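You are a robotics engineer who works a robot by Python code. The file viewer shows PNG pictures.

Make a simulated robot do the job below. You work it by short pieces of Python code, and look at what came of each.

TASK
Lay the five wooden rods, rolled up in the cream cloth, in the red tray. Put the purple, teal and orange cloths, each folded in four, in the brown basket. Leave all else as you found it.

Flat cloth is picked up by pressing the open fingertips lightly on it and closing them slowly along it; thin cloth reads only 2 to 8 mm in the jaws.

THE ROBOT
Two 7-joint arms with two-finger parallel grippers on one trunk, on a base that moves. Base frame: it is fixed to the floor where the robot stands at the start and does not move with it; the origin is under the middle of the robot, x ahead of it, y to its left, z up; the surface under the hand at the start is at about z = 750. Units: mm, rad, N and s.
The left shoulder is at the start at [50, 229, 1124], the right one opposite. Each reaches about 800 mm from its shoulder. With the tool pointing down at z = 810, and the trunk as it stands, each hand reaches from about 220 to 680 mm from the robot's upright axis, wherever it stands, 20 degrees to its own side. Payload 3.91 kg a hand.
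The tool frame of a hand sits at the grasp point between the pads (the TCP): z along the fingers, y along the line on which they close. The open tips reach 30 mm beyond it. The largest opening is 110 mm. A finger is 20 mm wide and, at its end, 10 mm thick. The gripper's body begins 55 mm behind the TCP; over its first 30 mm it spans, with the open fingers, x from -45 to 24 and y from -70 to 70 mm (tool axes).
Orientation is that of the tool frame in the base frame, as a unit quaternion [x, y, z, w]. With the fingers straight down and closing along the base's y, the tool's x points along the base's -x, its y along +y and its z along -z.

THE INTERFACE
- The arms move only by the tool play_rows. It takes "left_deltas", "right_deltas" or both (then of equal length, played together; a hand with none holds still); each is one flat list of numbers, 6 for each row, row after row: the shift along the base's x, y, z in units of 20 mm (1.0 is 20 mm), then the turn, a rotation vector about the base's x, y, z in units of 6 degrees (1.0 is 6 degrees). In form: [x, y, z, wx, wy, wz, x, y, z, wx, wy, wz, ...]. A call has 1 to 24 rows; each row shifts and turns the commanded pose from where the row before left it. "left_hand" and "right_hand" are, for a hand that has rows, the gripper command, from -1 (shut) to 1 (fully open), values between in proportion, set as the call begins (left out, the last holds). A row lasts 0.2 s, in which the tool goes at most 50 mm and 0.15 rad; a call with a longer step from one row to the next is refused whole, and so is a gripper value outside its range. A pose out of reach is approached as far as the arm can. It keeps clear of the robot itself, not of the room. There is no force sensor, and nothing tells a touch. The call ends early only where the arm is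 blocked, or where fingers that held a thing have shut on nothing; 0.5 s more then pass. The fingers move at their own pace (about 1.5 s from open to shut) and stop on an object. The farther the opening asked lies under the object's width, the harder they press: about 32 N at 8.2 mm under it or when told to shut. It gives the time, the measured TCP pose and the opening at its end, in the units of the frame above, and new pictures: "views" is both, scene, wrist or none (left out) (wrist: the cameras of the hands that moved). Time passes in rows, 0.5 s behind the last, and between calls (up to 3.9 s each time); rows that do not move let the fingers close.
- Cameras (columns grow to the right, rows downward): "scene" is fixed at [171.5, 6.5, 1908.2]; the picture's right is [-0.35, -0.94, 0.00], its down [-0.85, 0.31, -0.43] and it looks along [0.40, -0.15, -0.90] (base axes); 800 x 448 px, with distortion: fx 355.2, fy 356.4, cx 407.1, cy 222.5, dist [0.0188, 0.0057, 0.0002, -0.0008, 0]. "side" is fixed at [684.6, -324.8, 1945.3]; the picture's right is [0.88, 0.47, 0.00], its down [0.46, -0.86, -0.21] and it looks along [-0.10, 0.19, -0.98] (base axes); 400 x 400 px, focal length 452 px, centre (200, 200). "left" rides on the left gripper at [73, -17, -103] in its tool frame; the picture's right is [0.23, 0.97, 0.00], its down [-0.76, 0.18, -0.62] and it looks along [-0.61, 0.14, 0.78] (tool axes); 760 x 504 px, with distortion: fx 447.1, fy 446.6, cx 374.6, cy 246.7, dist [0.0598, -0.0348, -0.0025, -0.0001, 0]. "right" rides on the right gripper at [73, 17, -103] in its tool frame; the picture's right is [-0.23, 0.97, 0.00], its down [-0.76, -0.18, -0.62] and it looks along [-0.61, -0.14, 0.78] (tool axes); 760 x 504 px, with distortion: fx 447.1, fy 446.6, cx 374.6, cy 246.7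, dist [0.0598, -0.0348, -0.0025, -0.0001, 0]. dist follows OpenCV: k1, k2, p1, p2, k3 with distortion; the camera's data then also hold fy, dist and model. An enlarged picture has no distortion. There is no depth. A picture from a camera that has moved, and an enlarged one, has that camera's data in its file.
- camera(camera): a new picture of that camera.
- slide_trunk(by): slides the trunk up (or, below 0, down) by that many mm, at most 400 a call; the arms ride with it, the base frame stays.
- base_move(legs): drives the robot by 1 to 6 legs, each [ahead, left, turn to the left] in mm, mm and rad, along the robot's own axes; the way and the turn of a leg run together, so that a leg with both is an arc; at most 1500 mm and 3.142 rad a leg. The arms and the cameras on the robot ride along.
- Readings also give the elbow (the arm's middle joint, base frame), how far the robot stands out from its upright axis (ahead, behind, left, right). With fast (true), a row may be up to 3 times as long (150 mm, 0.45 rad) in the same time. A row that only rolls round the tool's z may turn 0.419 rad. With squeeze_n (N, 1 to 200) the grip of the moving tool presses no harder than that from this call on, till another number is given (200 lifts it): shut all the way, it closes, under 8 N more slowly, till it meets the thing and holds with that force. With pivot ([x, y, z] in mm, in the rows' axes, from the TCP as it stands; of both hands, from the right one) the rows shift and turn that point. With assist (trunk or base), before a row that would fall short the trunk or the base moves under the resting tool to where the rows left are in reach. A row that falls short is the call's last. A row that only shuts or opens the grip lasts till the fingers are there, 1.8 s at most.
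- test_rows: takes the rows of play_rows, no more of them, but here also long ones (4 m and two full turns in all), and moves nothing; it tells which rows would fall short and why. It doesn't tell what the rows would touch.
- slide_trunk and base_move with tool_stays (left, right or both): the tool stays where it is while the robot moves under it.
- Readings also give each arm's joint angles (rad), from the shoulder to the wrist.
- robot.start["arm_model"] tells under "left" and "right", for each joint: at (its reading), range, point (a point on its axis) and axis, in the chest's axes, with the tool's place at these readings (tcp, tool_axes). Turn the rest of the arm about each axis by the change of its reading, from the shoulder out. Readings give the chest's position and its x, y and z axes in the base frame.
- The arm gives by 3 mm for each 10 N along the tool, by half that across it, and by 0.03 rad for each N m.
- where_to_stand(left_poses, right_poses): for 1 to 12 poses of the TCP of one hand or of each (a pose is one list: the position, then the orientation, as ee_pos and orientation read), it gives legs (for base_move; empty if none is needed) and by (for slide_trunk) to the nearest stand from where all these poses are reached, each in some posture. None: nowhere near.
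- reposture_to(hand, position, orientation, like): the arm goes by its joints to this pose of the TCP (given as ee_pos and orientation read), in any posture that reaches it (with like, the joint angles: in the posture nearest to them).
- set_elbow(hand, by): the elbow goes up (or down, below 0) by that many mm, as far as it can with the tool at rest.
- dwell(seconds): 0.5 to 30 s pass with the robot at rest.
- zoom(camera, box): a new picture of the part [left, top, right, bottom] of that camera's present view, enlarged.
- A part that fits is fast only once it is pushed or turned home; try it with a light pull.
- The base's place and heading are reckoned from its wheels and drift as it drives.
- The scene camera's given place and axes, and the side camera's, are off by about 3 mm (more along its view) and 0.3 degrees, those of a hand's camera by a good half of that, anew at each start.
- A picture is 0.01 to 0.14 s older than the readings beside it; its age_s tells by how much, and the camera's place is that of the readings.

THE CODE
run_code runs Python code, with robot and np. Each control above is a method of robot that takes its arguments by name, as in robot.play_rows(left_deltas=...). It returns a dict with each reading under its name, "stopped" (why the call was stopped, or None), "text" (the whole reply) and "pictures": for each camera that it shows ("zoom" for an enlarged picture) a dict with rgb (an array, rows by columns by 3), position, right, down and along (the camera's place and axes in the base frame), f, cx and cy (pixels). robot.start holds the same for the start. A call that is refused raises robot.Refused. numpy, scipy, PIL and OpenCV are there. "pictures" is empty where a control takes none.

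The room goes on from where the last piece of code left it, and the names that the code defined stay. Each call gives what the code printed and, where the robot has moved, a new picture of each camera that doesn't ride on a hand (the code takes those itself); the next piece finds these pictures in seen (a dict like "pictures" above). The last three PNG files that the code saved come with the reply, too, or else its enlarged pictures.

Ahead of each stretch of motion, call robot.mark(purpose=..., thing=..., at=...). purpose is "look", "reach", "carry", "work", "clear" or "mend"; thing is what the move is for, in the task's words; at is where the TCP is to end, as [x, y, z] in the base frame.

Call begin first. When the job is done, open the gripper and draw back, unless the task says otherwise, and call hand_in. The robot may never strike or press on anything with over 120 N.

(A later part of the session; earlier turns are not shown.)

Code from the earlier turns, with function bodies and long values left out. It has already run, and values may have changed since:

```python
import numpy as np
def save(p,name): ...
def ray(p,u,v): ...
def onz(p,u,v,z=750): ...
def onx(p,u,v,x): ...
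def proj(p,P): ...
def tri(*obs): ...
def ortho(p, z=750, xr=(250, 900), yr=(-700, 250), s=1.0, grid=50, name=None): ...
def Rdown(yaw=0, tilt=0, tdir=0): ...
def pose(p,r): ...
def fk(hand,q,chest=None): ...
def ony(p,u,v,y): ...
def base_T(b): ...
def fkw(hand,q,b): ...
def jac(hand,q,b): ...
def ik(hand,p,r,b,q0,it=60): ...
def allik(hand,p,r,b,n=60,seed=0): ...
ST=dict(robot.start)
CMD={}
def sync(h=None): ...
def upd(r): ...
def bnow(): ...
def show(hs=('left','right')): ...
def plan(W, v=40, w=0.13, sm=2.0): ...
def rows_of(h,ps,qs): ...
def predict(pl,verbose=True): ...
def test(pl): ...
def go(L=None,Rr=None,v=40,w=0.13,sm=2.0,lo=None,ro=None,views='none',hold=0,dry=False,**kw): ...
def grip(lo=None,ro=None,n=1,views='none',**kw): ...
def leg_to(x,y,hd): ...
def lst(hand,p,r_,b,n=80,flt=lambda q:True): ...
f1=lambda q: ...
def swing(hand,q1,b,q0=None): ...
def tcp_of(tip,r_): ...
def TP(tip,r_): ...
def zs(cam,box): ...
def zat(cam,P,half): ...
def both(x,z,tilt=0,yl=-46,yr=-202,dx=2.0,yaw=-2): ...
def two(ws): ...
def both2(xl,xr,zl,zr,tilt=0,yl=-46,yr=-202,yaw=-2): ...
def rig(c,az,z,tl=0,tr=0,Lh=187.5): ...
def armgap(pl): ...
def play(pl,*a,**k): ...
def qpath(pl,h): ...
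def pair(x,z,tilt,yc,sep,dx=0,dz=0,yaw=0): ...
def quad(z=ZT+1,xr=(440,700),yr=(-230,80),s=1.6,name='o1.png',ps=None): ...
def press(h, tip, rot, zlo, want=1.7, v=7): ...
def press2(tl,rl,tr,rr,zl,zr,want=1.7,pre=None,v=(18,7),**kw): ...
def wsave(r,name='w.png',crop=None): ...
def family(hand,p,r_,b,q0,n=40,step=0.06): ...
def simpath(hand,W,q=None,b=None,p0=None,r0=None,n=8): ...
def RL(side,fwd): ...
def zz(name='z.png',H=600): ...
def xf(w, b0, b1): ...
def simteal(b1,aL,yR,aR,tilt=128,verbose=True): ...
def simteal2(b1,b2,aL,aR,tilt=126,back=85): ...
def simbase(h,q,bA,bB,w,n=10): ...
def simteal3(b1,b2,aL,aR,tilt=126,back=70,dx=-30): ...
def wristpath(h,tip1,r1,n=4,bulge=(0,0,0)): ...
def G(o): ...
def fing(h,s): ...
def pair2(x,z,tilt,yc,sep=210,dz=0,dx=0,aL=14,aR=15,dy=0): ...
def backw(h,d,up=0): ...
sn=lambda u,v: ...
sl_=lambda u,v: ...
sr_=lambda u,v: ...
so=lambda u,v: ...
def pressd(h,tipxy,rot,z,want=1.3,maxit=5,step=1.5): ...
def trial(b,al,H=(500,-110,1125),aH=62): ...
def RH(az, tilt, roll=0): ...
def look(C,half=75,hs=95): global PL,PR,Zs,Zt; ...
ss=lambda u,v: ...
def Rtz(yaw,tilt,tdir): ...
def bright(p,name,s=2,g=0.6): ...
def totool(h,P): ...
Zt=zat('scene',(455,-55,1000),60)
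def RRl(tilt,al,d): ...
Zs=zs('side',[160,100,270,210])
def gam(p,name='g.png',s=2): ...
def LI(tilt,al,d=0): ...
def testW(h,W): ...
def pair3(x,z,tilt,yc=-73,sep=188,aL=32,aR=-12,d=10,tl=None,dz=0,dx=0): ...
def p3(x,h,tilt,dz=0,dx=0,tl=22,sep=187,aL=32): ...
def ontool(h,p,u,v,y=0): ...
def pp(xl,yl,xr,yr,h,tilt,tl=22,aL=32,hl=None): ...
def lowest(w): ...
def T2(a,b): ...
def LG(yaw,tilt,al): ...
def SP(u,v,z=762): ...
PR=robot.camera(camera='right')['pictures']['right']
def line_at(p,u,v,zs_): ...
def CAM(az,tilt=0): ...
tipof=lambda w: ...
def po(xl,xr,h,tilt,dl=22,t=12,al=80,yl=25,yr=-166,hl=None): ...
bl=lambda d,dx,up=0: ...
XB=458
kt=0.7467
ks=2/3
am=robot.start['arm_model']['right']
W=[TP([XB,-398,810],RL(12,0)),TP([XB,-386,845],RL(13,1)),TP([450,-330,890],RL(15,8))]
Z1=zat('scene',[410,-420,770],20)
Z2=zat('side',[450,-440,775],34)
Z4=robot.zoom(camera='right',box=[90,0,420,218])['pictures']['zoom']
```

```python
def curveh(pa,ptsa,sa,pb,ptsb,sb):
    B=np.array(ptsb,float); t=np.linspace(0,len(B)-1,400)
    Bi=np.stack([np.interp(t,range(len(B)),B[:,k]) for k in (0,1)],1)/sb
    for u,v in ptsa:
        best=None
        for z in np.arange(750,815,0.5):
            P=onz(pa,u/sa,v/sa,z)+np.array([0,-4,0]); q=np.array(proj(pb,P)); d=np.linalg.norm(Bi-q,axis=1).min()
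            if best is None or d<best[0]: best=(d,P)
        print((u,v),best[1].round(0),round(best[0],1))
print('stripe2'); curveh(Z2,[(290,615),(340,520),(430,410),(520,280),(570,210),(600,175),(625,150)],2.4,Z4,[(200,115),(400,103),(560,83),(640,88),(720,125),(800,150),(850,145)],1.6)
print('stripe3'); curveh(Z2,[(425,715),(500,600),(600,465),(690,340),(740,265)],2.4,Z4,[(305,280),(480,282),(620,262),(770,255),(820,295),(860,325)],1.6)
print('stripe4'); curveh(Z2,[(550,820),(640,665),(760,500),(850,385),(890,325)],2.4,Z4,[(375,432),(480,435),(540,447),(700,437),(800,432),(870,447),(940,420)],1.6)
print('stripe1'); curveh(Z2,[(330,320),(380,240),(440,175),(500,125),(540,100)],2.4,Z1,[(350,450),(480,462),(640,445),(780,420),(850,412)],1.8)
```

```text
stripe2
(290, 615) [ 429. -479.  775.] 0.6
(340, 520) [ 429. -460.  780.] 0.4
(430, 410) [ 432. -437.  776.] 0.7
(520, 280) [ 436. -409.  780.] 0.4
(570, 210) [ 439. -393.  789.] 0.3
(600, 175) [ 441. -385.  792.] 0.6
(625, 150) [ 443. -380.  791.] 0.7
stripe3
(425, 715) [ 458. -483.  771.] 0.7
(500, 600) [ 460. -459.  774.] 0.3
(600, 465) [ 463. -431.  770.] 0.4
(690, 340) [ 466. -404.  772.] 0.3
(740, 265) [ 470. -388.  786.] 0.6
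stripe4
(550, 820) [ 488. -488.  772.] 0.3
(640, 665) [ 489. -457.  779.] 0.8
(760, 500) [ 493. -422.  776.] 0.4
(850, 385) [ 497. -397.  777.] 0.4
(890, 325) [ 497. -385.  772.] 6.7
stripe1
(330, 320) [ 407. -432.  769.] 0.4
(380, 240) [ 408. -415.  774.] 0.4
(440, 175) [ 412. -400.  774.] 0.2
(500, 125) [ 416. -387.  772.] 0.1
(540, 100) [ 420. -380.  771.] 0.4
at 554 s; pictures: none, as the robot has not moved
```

```python
def campose(tcp,rot):
    c=np.array(tcp)+rot.apply([73,17,-103]); return c,rot.apply([-0.23,0.97,0]),rot.apply([-0.76,-0.18,-0.62]),rot.apply([-0.61,-0.14,0.78])
T=np.array([400,-470,768.])
for tip,rot in (([330,-350,885],RL(22,0)),([320,-320,900],RL(25,0)),([335,-330,880],RL(25,-5)),([320,-280,900],RL(28,0))):
    w=TP(tip,rot); c,r_,d_,a_=campose(*w); v=T-c
    print(tip,'cam',c.round(0),'px',round(374+447*v@r_/(v@a_)),round(247+447*v@d_/(v@a_)),'angle',round(np.degrees(np.arctan2(v[0],-v[2]))),'dist',round(np.linalg.norm(v)))
    go(Rr=[w],v=25,dry=True)
```

```text
[330, -350, 885] cam [ 257. -284. 1002.] px 306 173 angle 31 dist 331
pred right rows 7 q [ 1.53  0.82 -1.63  1.99  1.27 -1.8   0.89] elbow [ 131. -492. 1111.] min y -492.0 max err 0.0
test: every row is in reach
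[320, -320, 900] cam [ 247. -248. 1013.] px 299 168 angle 32 dist 364
pred right rows 8 q [ 1.55  0.73 -1.63  2.04  1.31 -1.89  1.02] elbow [ 153. -477. 1117.] min y -477.0 max err 0.0
test: every row is in reach
[335, -330, 880] cam [ 272. -258.  999.] px 289 181 angle 29 dist 339
pred right rows 7 q [ 1.53  0.69 -1.66  1.9   1.31 -1.88  0.91] elbow [ 163. -469. 1109.] min y -469.0 max err 0.0
test: every row is in reach
[320, -280, 900] cam [ 247. -203. 1009.] px 274 162 angle 32 dist 391
pred right rows 8 q [ 1.55  0.58 -1.64  2.02  1.32 -1.96  1.15] elbow [ 188. -446. 1114.] min y -456.0 max err 0.0
test: every row is in reach
at 554 s; pictures: scene, side
```

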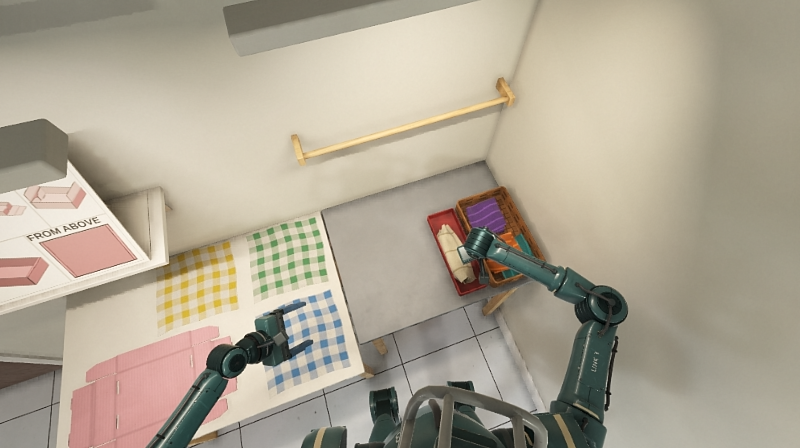

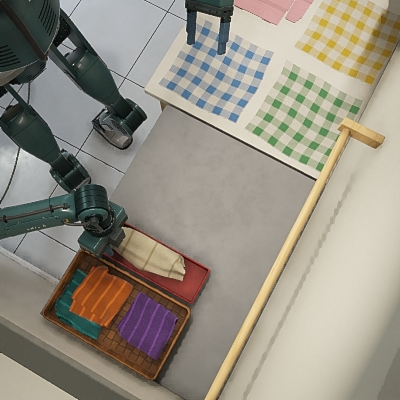

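```python
W=[TP([432,-400,858],RL(17,12)),TP([424,-440,815],RL(18,14))]
c,r_,d_,a_=campose(*W[-1])
for T_ in ([400,-470,768],[400,-400,765],[400,-510,768]):
    v=np.array(T_)-c; print(c.round(0),round(374+447*v@r_/(v@a_)),round(247+447*v@d_/(v@a_)))
go(Rr=W+[TP([432,-452,767],RL(17,5)),TP([432,-474,767],RL(18,5))],v=16,dry=True)
print(am['range'])
```

```text
[ 324. -383.  915.] 312 44
[ 324. -383.  915.] 504 6
[ 324. -383.  915.] 227 59
pred right rows 16 q [ 1.34  0.77 -1.68  1.34  1.13 -1.31  0.44] elbow [ 137. -482. 1065.] min y -500.0 max err 0.0
test: every row is in reach
[[-1.15192, 2.96706], [-0.40143, 2.56563], [-2.56563, 2.56563], [0.03491, 2.51327], [-2.86234, 2.86234], [-2.00713, 2.00713], [-3.00197, 3.00197]]
at 554 s; pictures: scene, side
```

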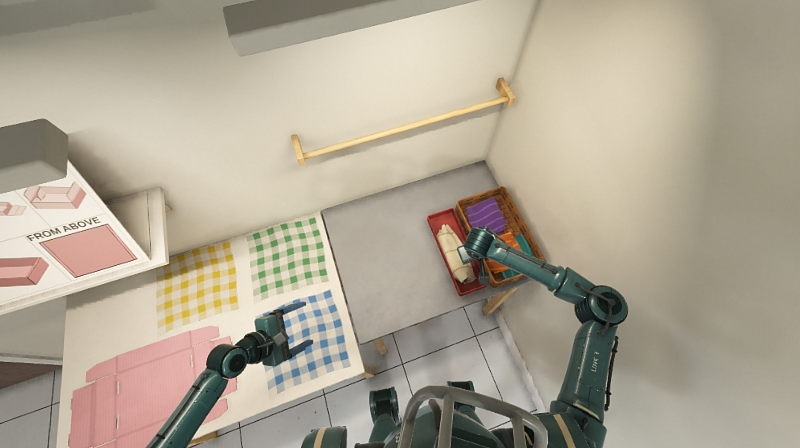

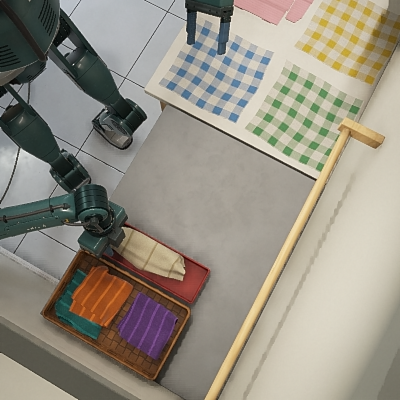

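```python
for lk in (TP([418,-425,822],RL(26,9)),TP([412,-420,825],RL(27,6)),TP([418,-415,825],RL(24,9))):
    W=[TP([432,-385,865],RL(21,9)),lk]
    c,r_,d_,a_=campose(*lk)
    for T_ in ([400,-470,768],[400,-400,765]):
        v=np.array(T_)-c; print(c.round(0),round(374+447*v@r_/(v@a_)),round(247+447*v@d_/(v@a_)),'ang',round(np.degrees(np.arctan2(v[0],-v[2]))))
    simpath('right',W+[TP([434,-450,767],RL(19,2)),TP([434,-472,767],RL(20,2))])
```

```text
[ 328. -351.  921.] 318 55 ang 25
[ 328. -351.  921.] 484 32 ang 25
  tip [ 432. -385.  865.] q [ 1.5   0.73 -1.64  1.65  1.12 -1.58  0.72] elb [ 154. -476. 1102.] err 0.0
  tip [ 418. -425.  822.] q [ 1.43  0.78 -1.71  1.65  1.   -1.51  0.73] elb [ 140. -484. 1087.] err 0.0
  tip [ 434. -450.  767.] q [ 1.35  0.7  -1.7   1.33  1.14 -1.38  0.48] elb [ 155. -469. 1065.] err 0.0
  tip [ 434. -472.  767.] q [ 1.35  0.72 -1.7   1.29  1.14 -1.36  0.43] elb [ 151. -473. 1066.] err 0.0
[ 328. -344.  928.] 323 70 ang 24
[ 328. -344.  928.] 479 53 ang 24
  tip [ 432. -385.  865.] q [ 1.5   0.73 -1.64  1.65  1.12 -1.58  0.72] elb [ 154. -476. 1102.] err 0.0
  tip [ 412. -420.  825.] q [ 1.45  0.75 -1.72  1.64  1.03 -1.57  0.72] elb [ 146. -480. 1089.] err 0.0
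  tip [ 434. -450.  767.] q [ 1.35  0.7  -1.69  1.33  1.14 -1.38  0.48] elb [ 155. -469. 1065.] err 0.0
  tip [ 434. -472.  767.] q [ 1.35  0.72 -1.7   1.29  1.14 -1.36  0.43] elb [ 151. -473. 1066.] err 0.0
[ 328. -345.  927.] 297 55 ang 24
[ 328. -345.  927.] 455 31 ang 24
  tip [ 432. -385.  865.] q [ 1.5   0.73 -1.64  1.65  1.12 -1.58  0.72] elb [ 154. -476. 1102.] err 0.0
  tip [ 418. -415.  825.] q [ 1.44  0.78 -1.69  1.66  1.03 -1.51  0.73] elb [ 140. -485. 1088.] err 0.0
  tip [ 434. -450.  767.] q [ 1.35  0.7  -1.69  1.33  1.14 -1.38  0.48] elb [ 155. -469. 1065.] err 0.0
  tip [ 434. -472.  767.] q [ 1.35  0.72 -1.7   1.29  1.14 -1.36  0.43] elb [ 151. -473. 1066.] err 0.0
at 554 s; pictures: none, as the robot has not moved
```

```python
W=[TP([432,-382,865],RL(22,7)),TP([414,-418,825],RL(27,6))]
robot.mark(purpose='reach',thing='orange cloth, to smooth its top layer',at=[float(v) for v in TP([434,-450,767],RL(19,3))[0]])
go(Rr=W,v=18,ro=0); show()
look([450,-450,775],45,62)
Z4=robot.zoom(camera='right',box=[190,0,560,245])['pictures']['zoom']; gam(Z4,'b.png',2)
```

```text
left [407.2 218.8 972.2] err [ 0.1 -0.5  0.6] rot err [-0.1  0.1  0.1] open 90.5 elbow [125.8, 515.9, 1187.0] q [ 0.71  1.86 -0.91  2.24  2.17 -0.66  1.67]
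right [ 410.6 -401.7  850.9] err [-0.6  2.7 -0.7] rot err [ 0.1 -0.5  0.1] open 0.0 elbow [147.9, -478.0, 1089.0] q [ 1.44  0.74 -1.72  1.64  1.02 -1.56  0.73]
t 555.6 base [-20.1, 9.5, -0.265] chest [-22.1, 6.0, 1124.0] stopped None
scales [0.7466666666666667, 0.6666666666666666] split at 1071
at 556 s; pictures: scene, side, w.png, z.png, b.png
```

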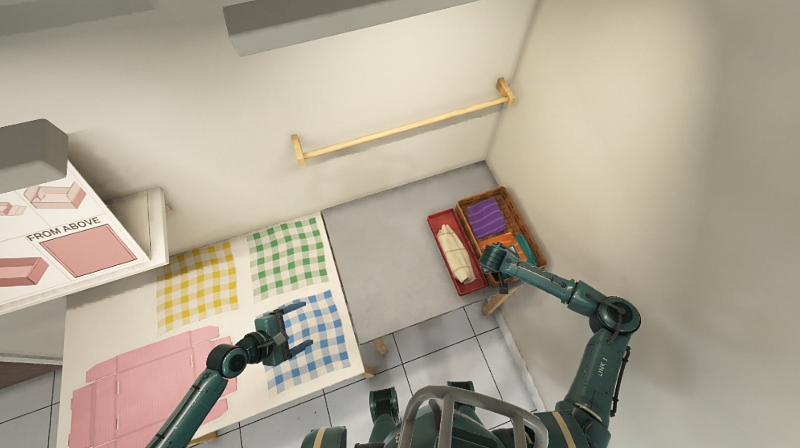

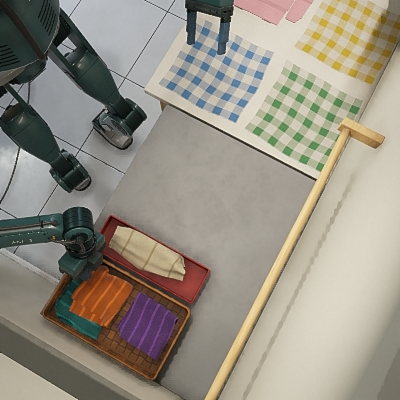

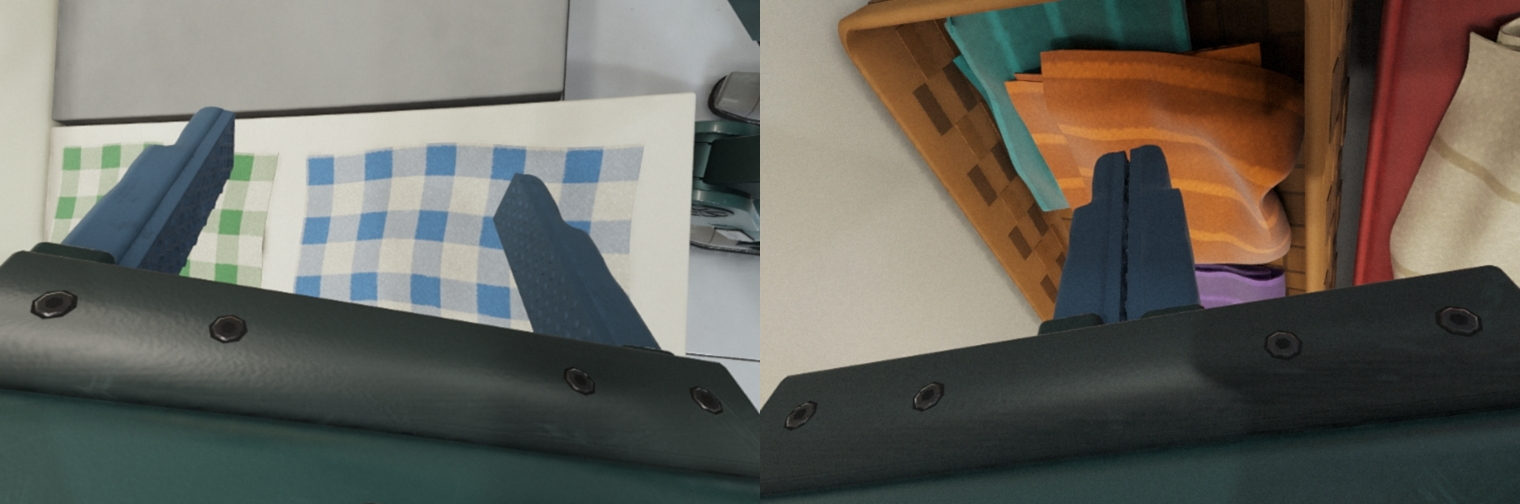

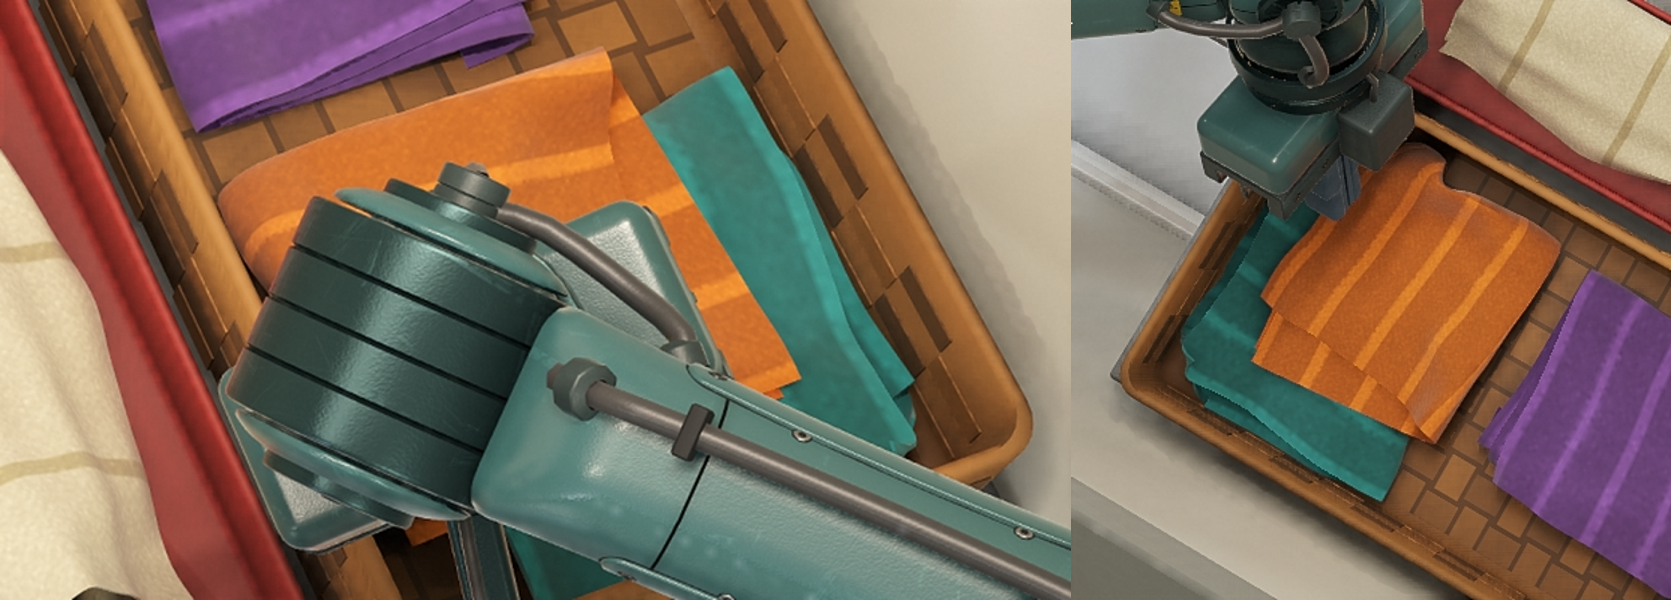

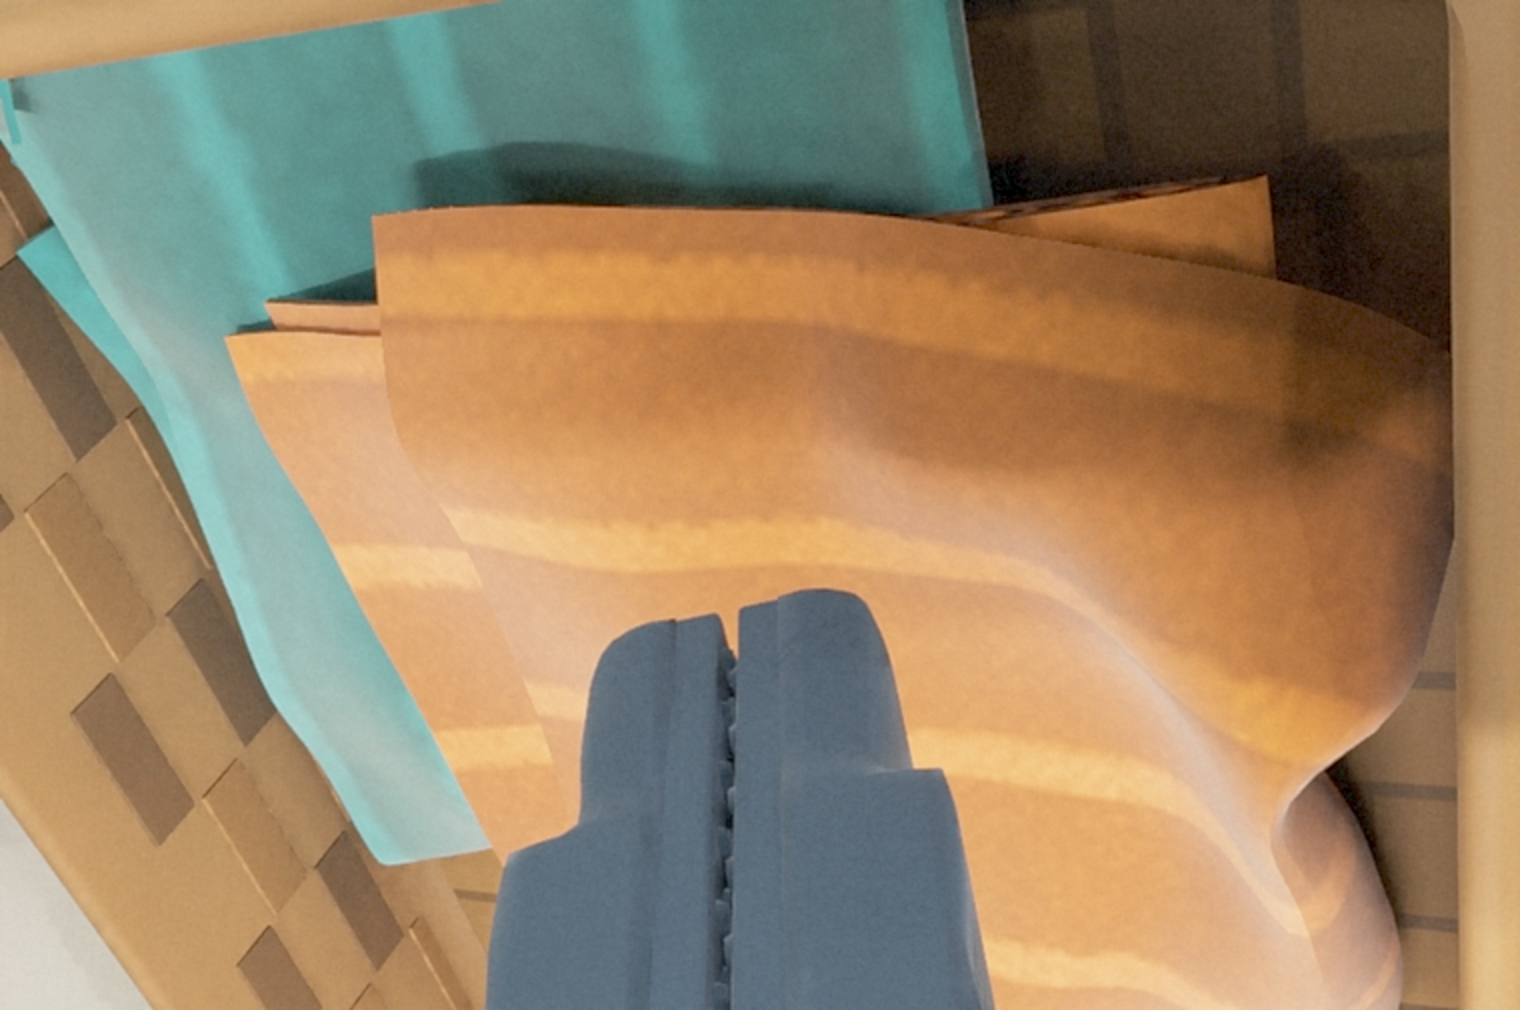

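```python
rb=RL(19,3)
W=[TP([424,-446,790],RL(22,4)),TP([426,-453,767],rb)]
go(Rr=W,v=10)
print('err',(np.array(ST['right_ee_pos'])-CMD['right'][0]).round(1))
robot.mark(purpose='work',thing='orange cloth, smoothing its top layer',at=[float(v) for v in TP([426,-471,767],rb)[0]])
go(Rr=[TP([426,-463,767],rb)],v=4,sm=1); show()
look([450,-450,775],45,62)
```

```text
err [ 0.1  2.8 -0.6]
left [407.1 218.8 972.3] err [-0.  -0.5  0.7] rot err [-0.2  0.1  0.1] open 90.5 elbow [125.1, 516.0, 1186.2] q [ 0.71  1.86 -0.9   2.24  2.18 -0.67  1.67]
right [ 424.4 -450.4  795. ] err [-0.1  2.8 -0.3] rot err [-0.1 -0.3 -0. ] open 0.0 elbow [143.0, -478.0, 1068.1] q [ 1.35  0.75 -1.71  1.37  1.13 -1.35  0.49]
t 559.4 base [-20.1, 9.5, -0.265] chest [-22.2, 5.9, 1122.9] stopped None
scales [0.7466666666666667, 0.6666666666666666] split at 1071
at 560 s; pictures: scene, side, w.png, z.png
```

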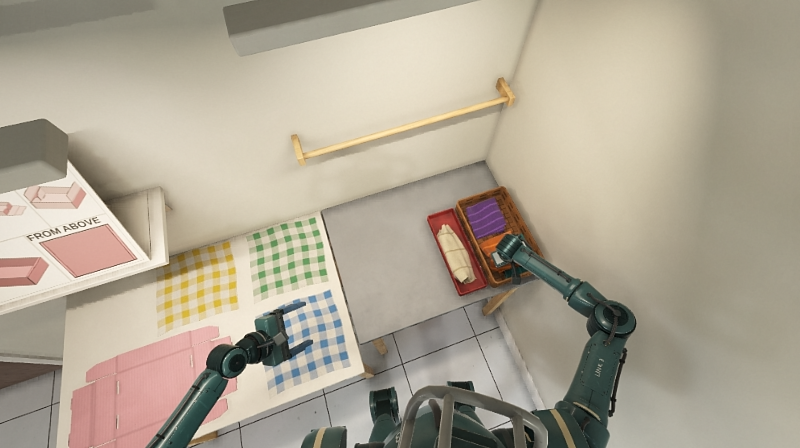

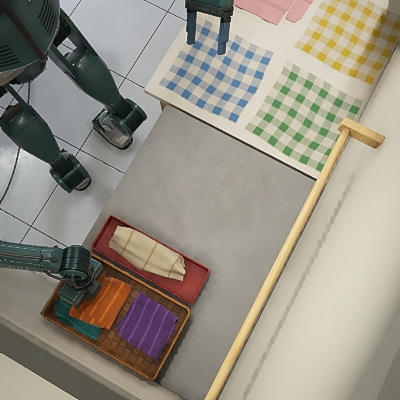

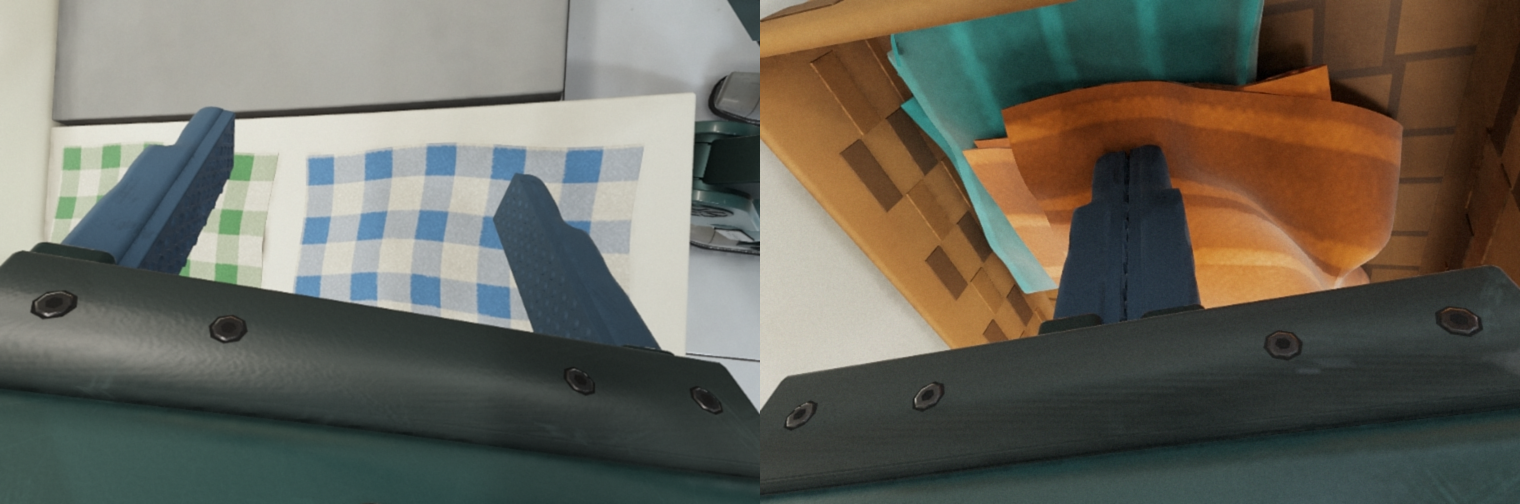

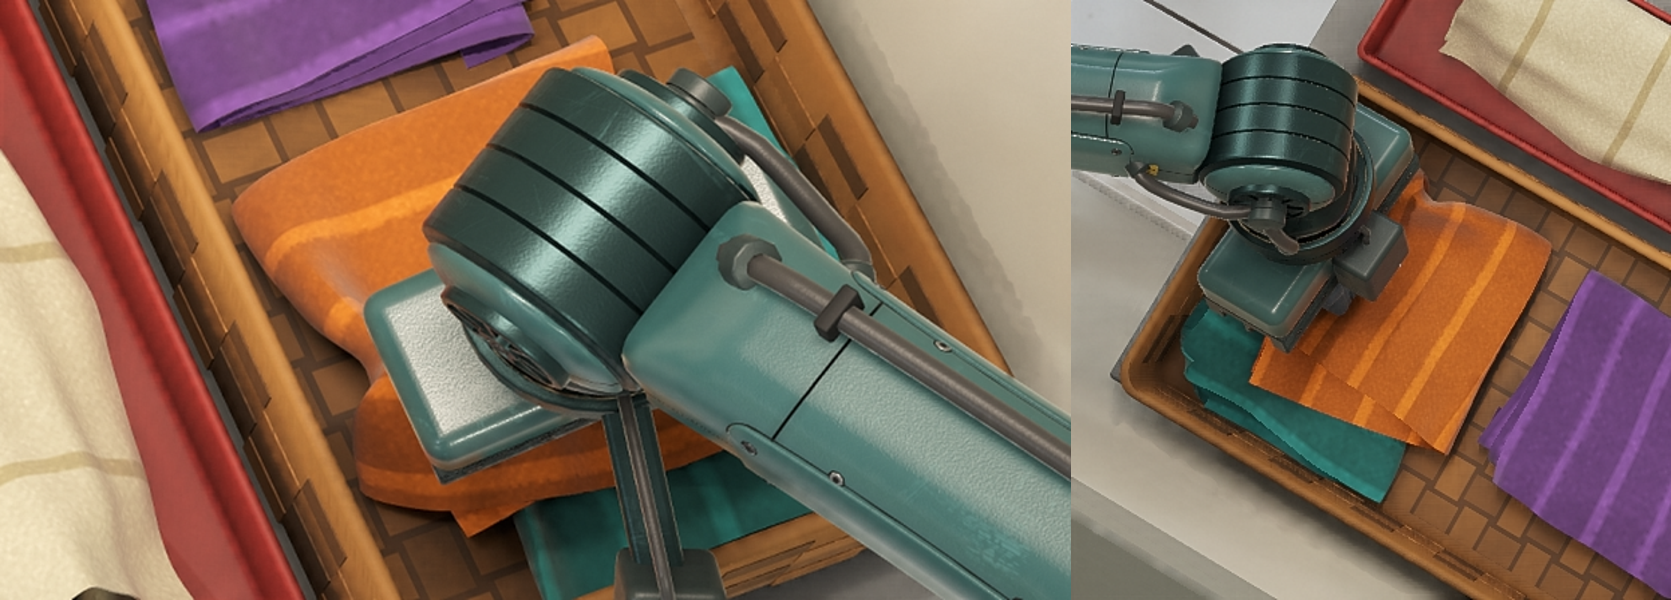

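```python
Z4=robot.zoom(camera='right',box=[180,20,440,192])['pictures']['zoom']; gam(Z4,'a.png',2)
Z5=robot.zoom(camera='right',box=[420,20,680,192])['pictures']['zoom']; gam(Z5,'b.png',2)
Z2=zat('side',[465,-455,775],34); gam(Z2,'c.png',2.4)
for n,(u,v) in dict(C4=(201,151),C1=(214,141),C3=(243,109),IF=(567,65),loop=(642,125)).items(): print(n,onz(PR,u,v,768).round(0))
```

```text
C4 [ 413. -527.  768.]
C1 [ 409. -519.  768.]
C3 [ 399. -500.  768.]
IF [ 397. -403.  768.]
loop [ 414. -386.  768.]
at 560 s; pictures: a.png, b.png, c.png
```

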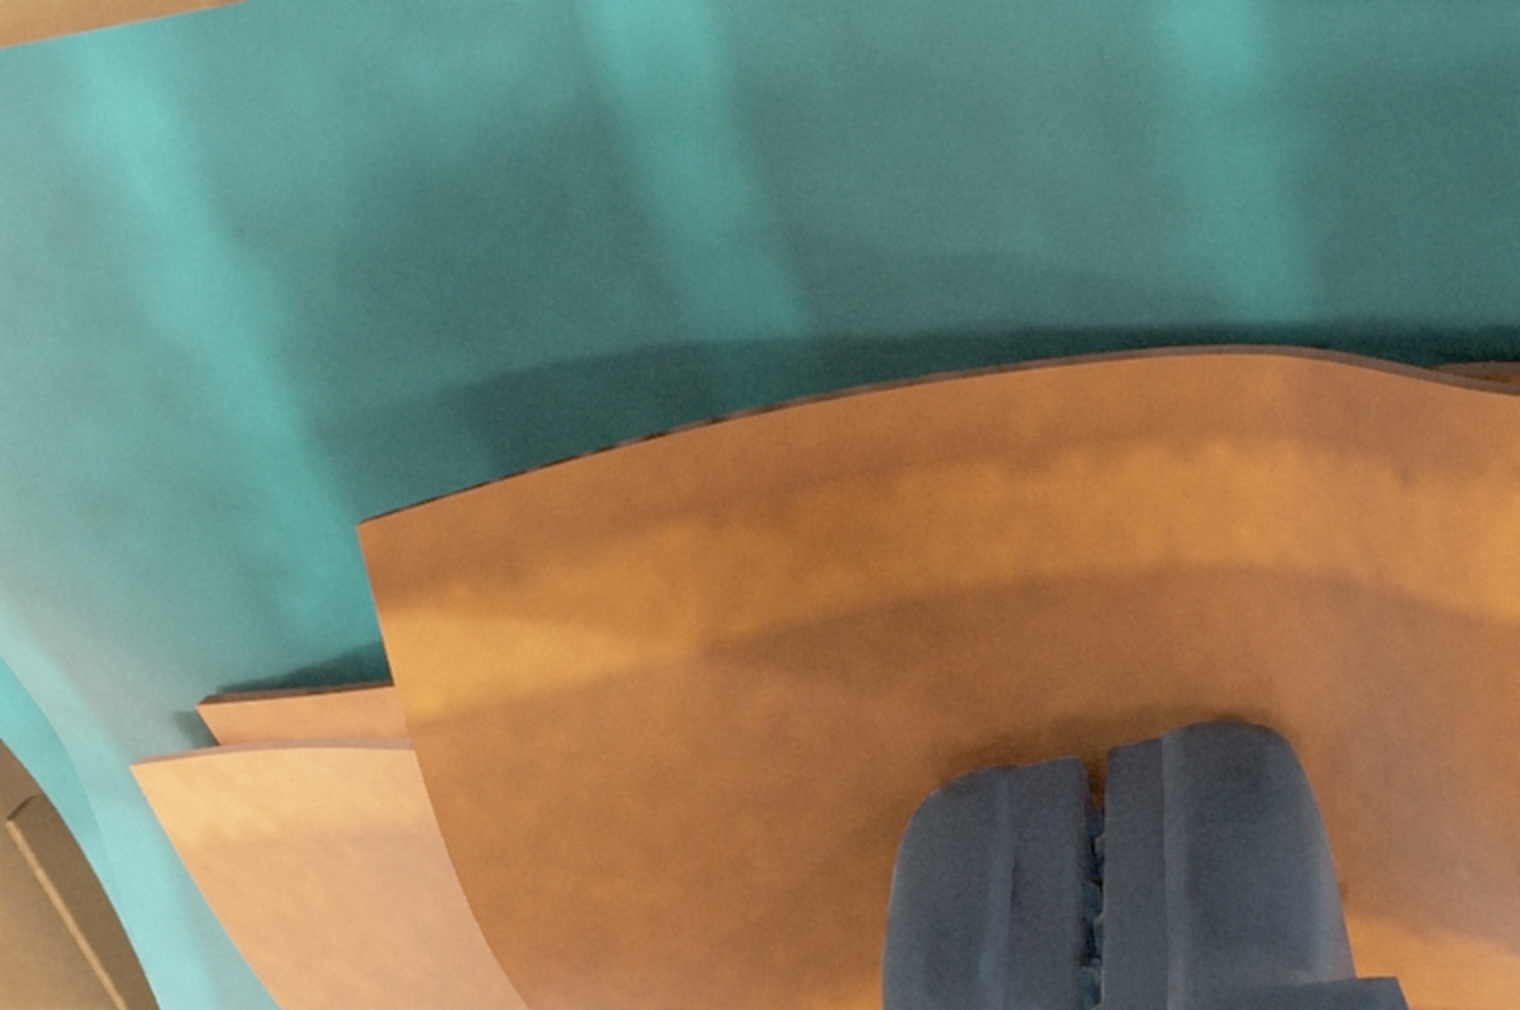

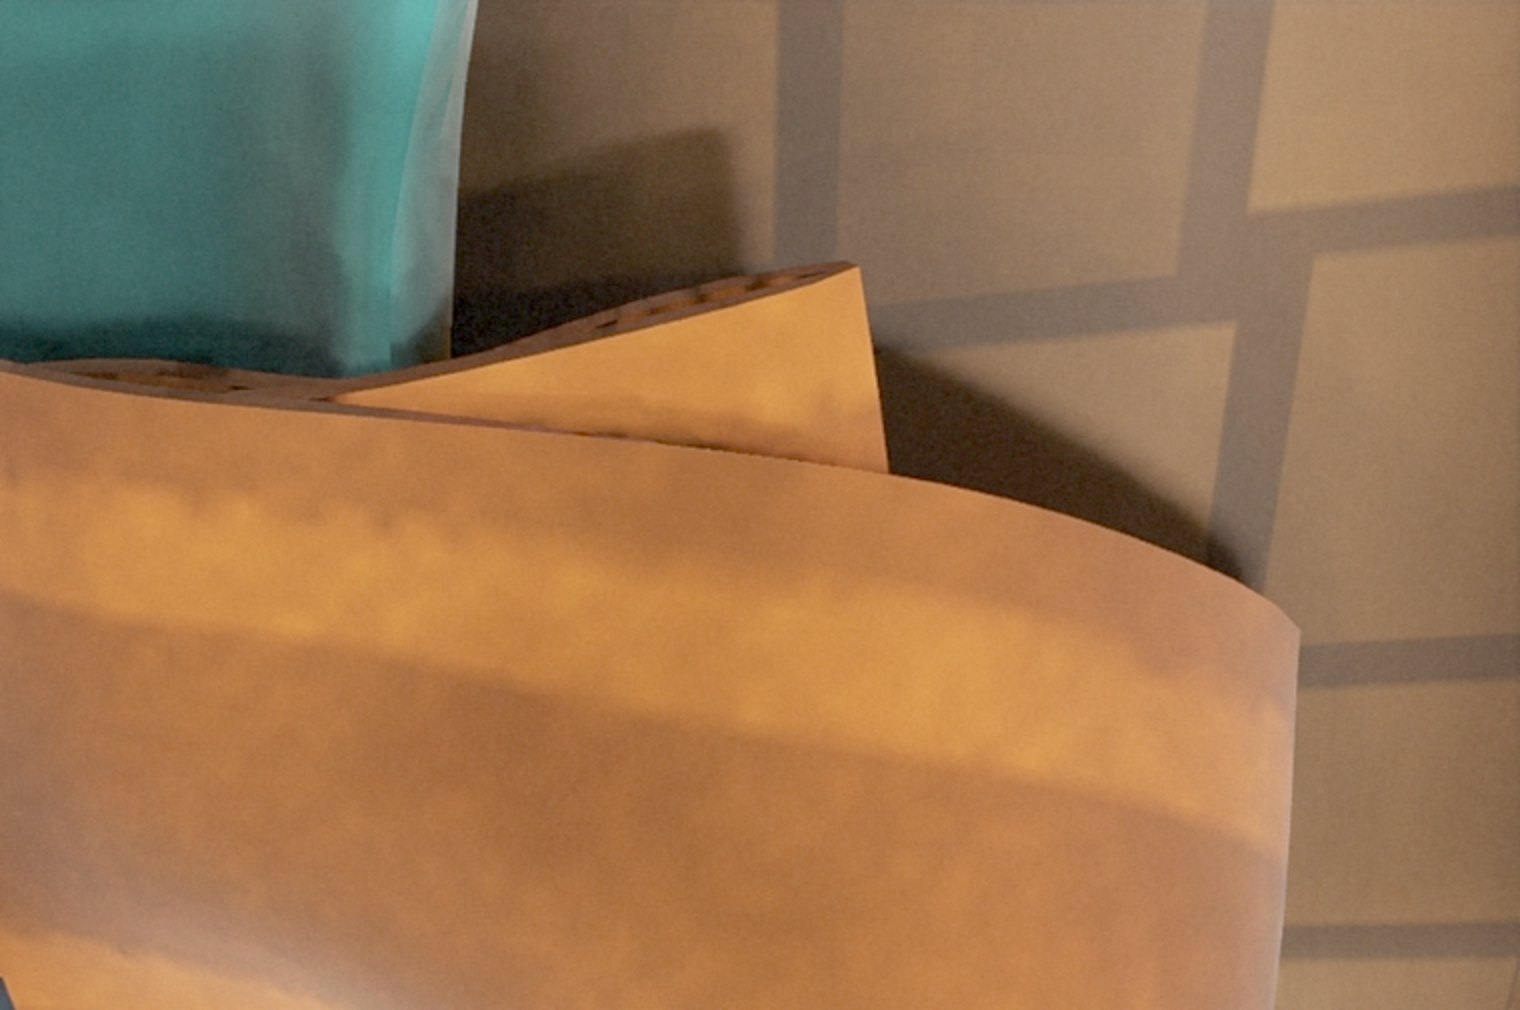

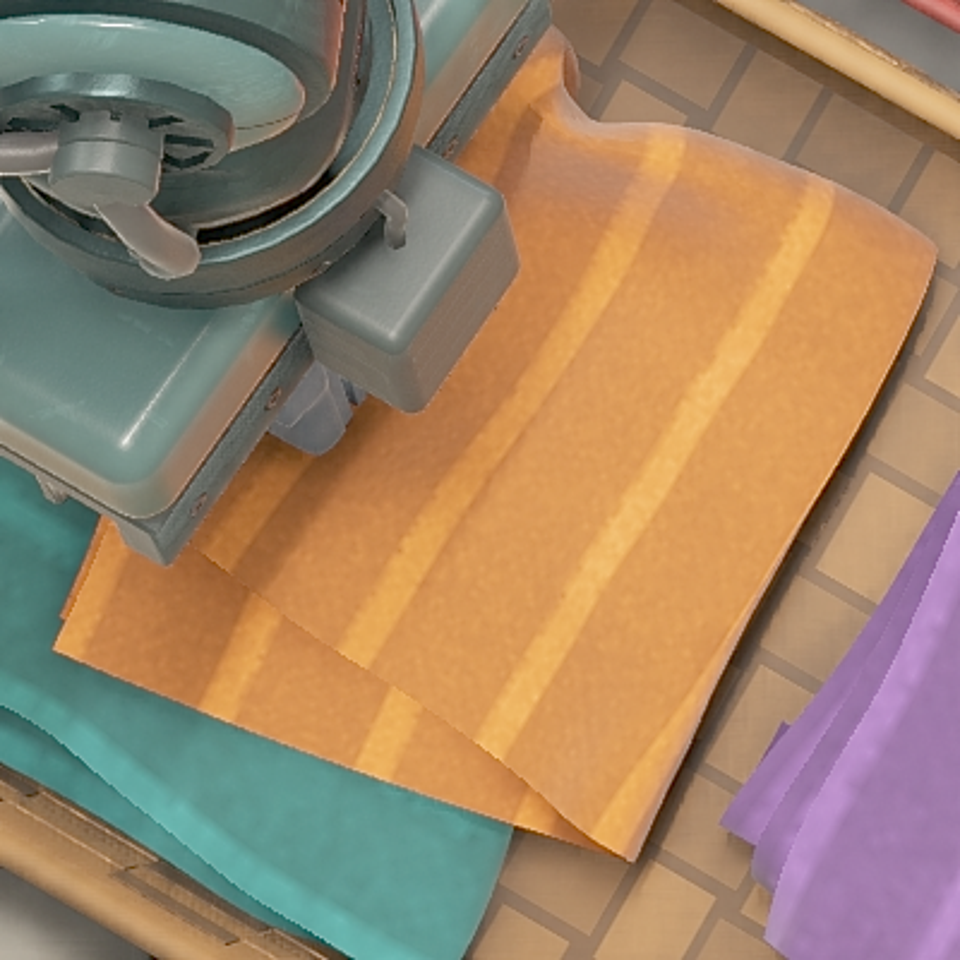

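```python
Z6=robot.zoom(camera='right',box=[400,120,680,305])['pictures']['zoom']; gam(Z6,'a.png',2)
Z1=zat('scene',[455,-400,775],24); gam(Z1,'b.png',1.8)
Z2=zat('side',[470,-410,775],26); gam(Z2,'c.png',2.4)
```

```text
at 560 s; pictures: a.png, b.png, c.png
```

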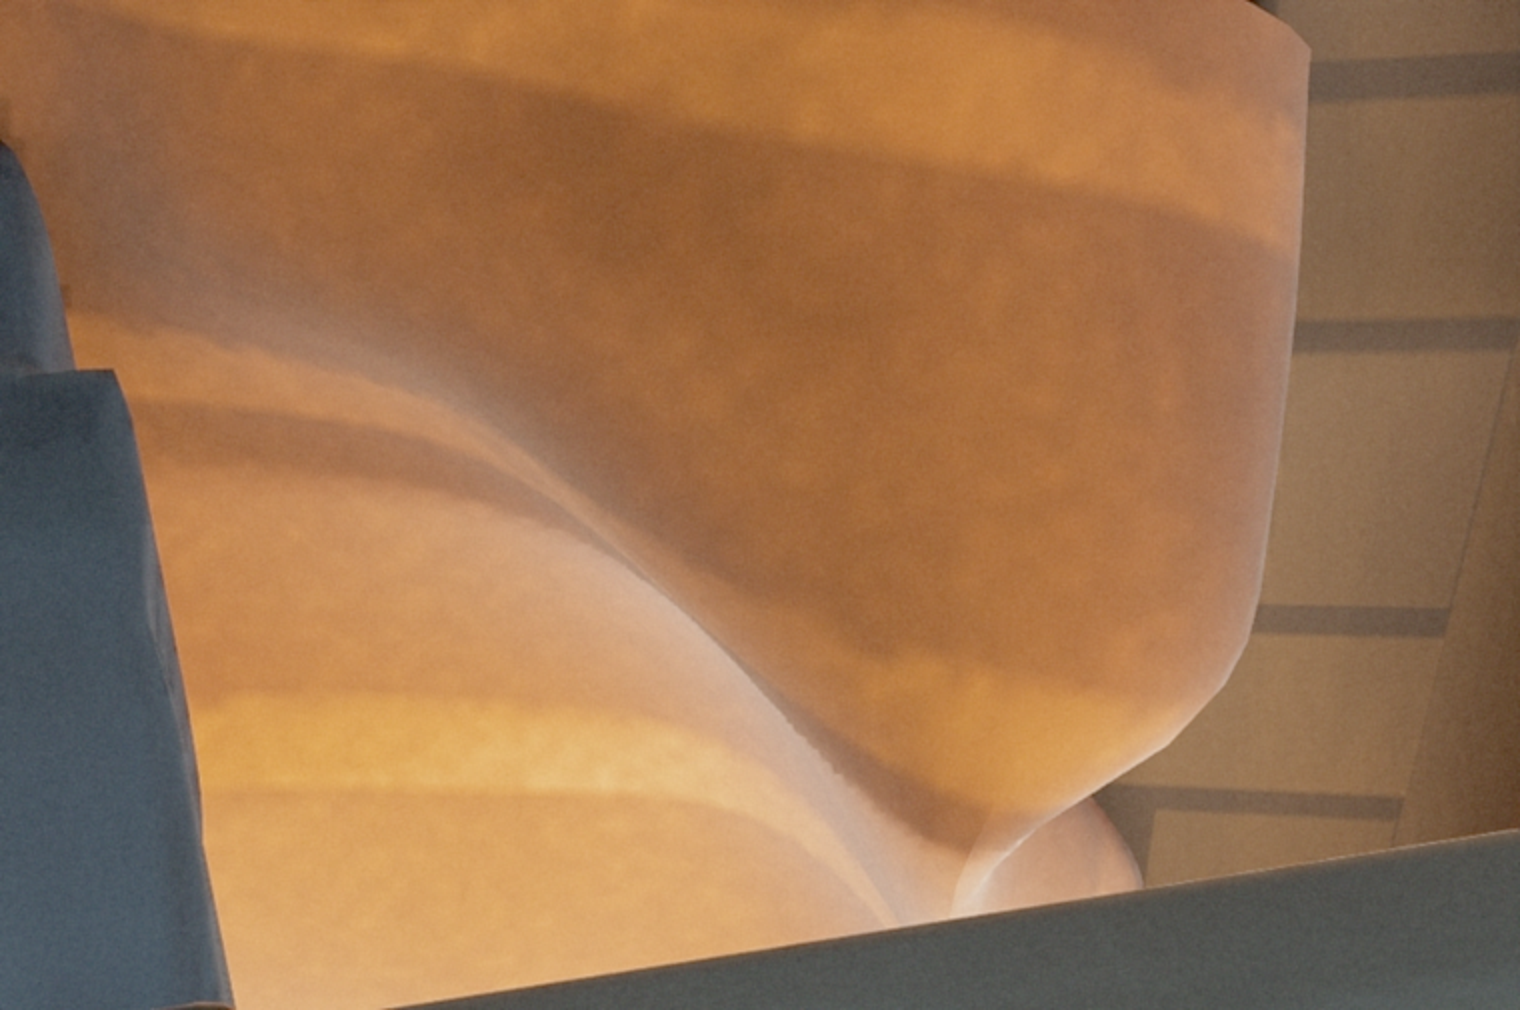

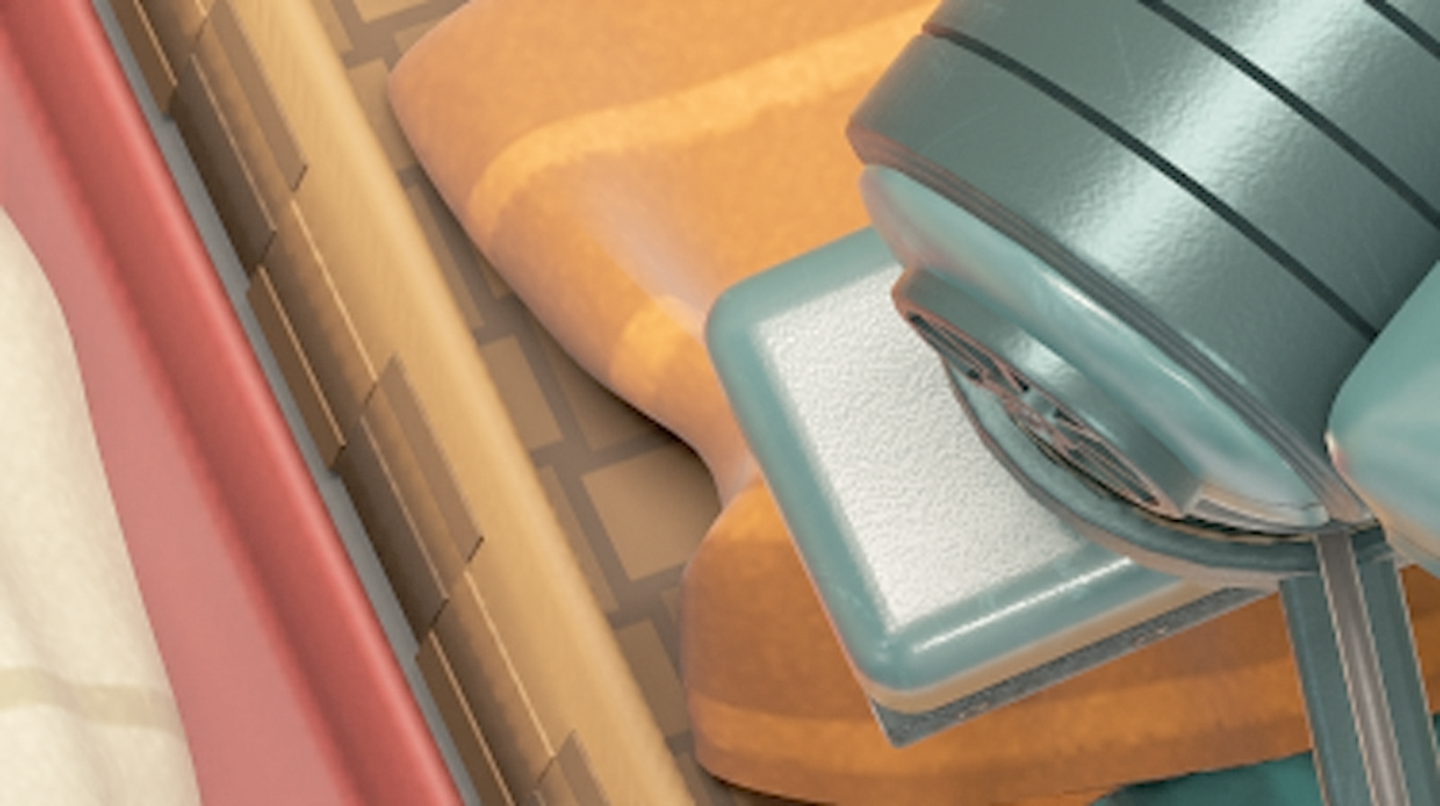

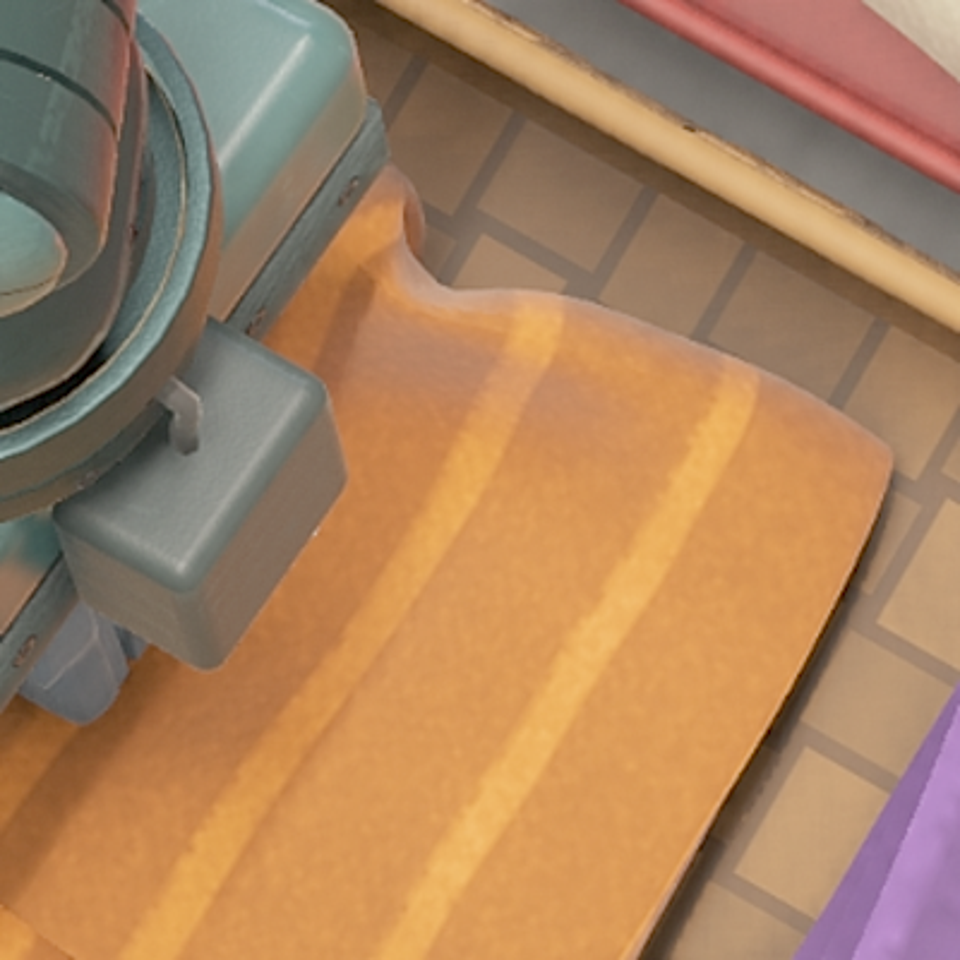

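```python
print('stripe2'); curveh(Z2,[(290,310),(330,260),(365,225),(385,205)],2.4,Z6,[(300,380),(480,450),(640,590),(800,690),(950,740),(1100,740),(1160,720)],2)
print('stripe3'); curveh(Z2,[(330,690),(420,550),(490,430),(520,365),(538,320)],2.4,Z6,[(200,745),(450,735),(650,755),(780,800),(860,870),(890,915)],2)
print(tri((Z6,500,375),(Z2,362/2.4,228/2.4),(Z1,765/1.8,512/1.8)))
```

```text
stripe2
(290, 310) [ 436. -406.  790.] 0.7
(330, 260) [ 438. -398.  790.] 0.8
(365, 225) [ 439. -392.  788.] 0.7
(385, 205) [ 440. -388.  786.] 29.5
stripe3
(330, 690) [ 463. -449.  768.] 21.5
(420, 550) [ 464. -427.  766.] 1.5
(490, 430) [ 465. -408.  770.] 1.0
(520, 365) [ 465. -398.  777.] 36.3
(538, 320) [ 464. -392.  776.] 97.7
(array([ 439.3, -393.2,  789.6]), [4.4, 5.2, 0.9])
at 560 s; pictures: none, as the robot has not moved
```

```python
rp=RL(9,2)
W=[TP([427,-460,784],RL(18,3)),TP([434,-428,803],RL(14,2)),TP([441,-402,798],rp),TP([442,-401,780],rp)]
simpath('right',W)
robot.mark(purpose='work',thing='orange cloth, patting its fold flat',at=[float(v) for v in TP([442,-401,764],rp)[0]])
go(Rr=W+[TP([442,-401,765],rp)],v=9); show()
look([450,-440,775],45,62)
```

```text
tip [ 427. -460.  784.] q [ 1.38  0.76 -1.69  1.38  1.16 -1.38  0.46] elb [ 141. -481. 1076.] err 0.0
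  tip [ 434. -428.  803.] q [ 1.41  0.73 -1.66  1.39  1.24 -1.43  0.46] elb [ 151. -475. 1081.] err 0.0
  tip [ 441. -402.  798.] q [ 1.39  0.7  -1.62  1.37  1.31 -1.41  0.45] elb [ 157. -470. 1076.] err 0.0
  tip [ 442. -401.  780.] q [ 1.36  0.68 -1.63  1.34  1.29 -1.37  0.45] elb [ 160. -466. 1068.] err 0.0
left [407.2 218.9 972.1] err [ 0.1 -0.4  0.5] rot err [-0.1  0.1  0.1] open 90.5 elbow [125.0, 515.9, 1187.0] q [ 0.71  1.86 -0.91  2.24  2.17 -0.66  1.67]
right [ 441.6 -393.7  793.8] err [ 0.6  2.6 -0.8] rot err [ 0.3 -0.1 -0.1] open 0.0 elbow [161.9, -462.1, 1060.0] q [ 1.33  0.67 -1.64  1.31  1.28 -1.35  0.45]
t 562.8 base [-20.1, 9.5, -0.265] chest [-22.4, 6.3, 1123.2] stopped None
scales [0.7466666666666667, 0.6666666666666666] split at 1071
at 563 s; pictures: scene, side, w.png, z.png
```

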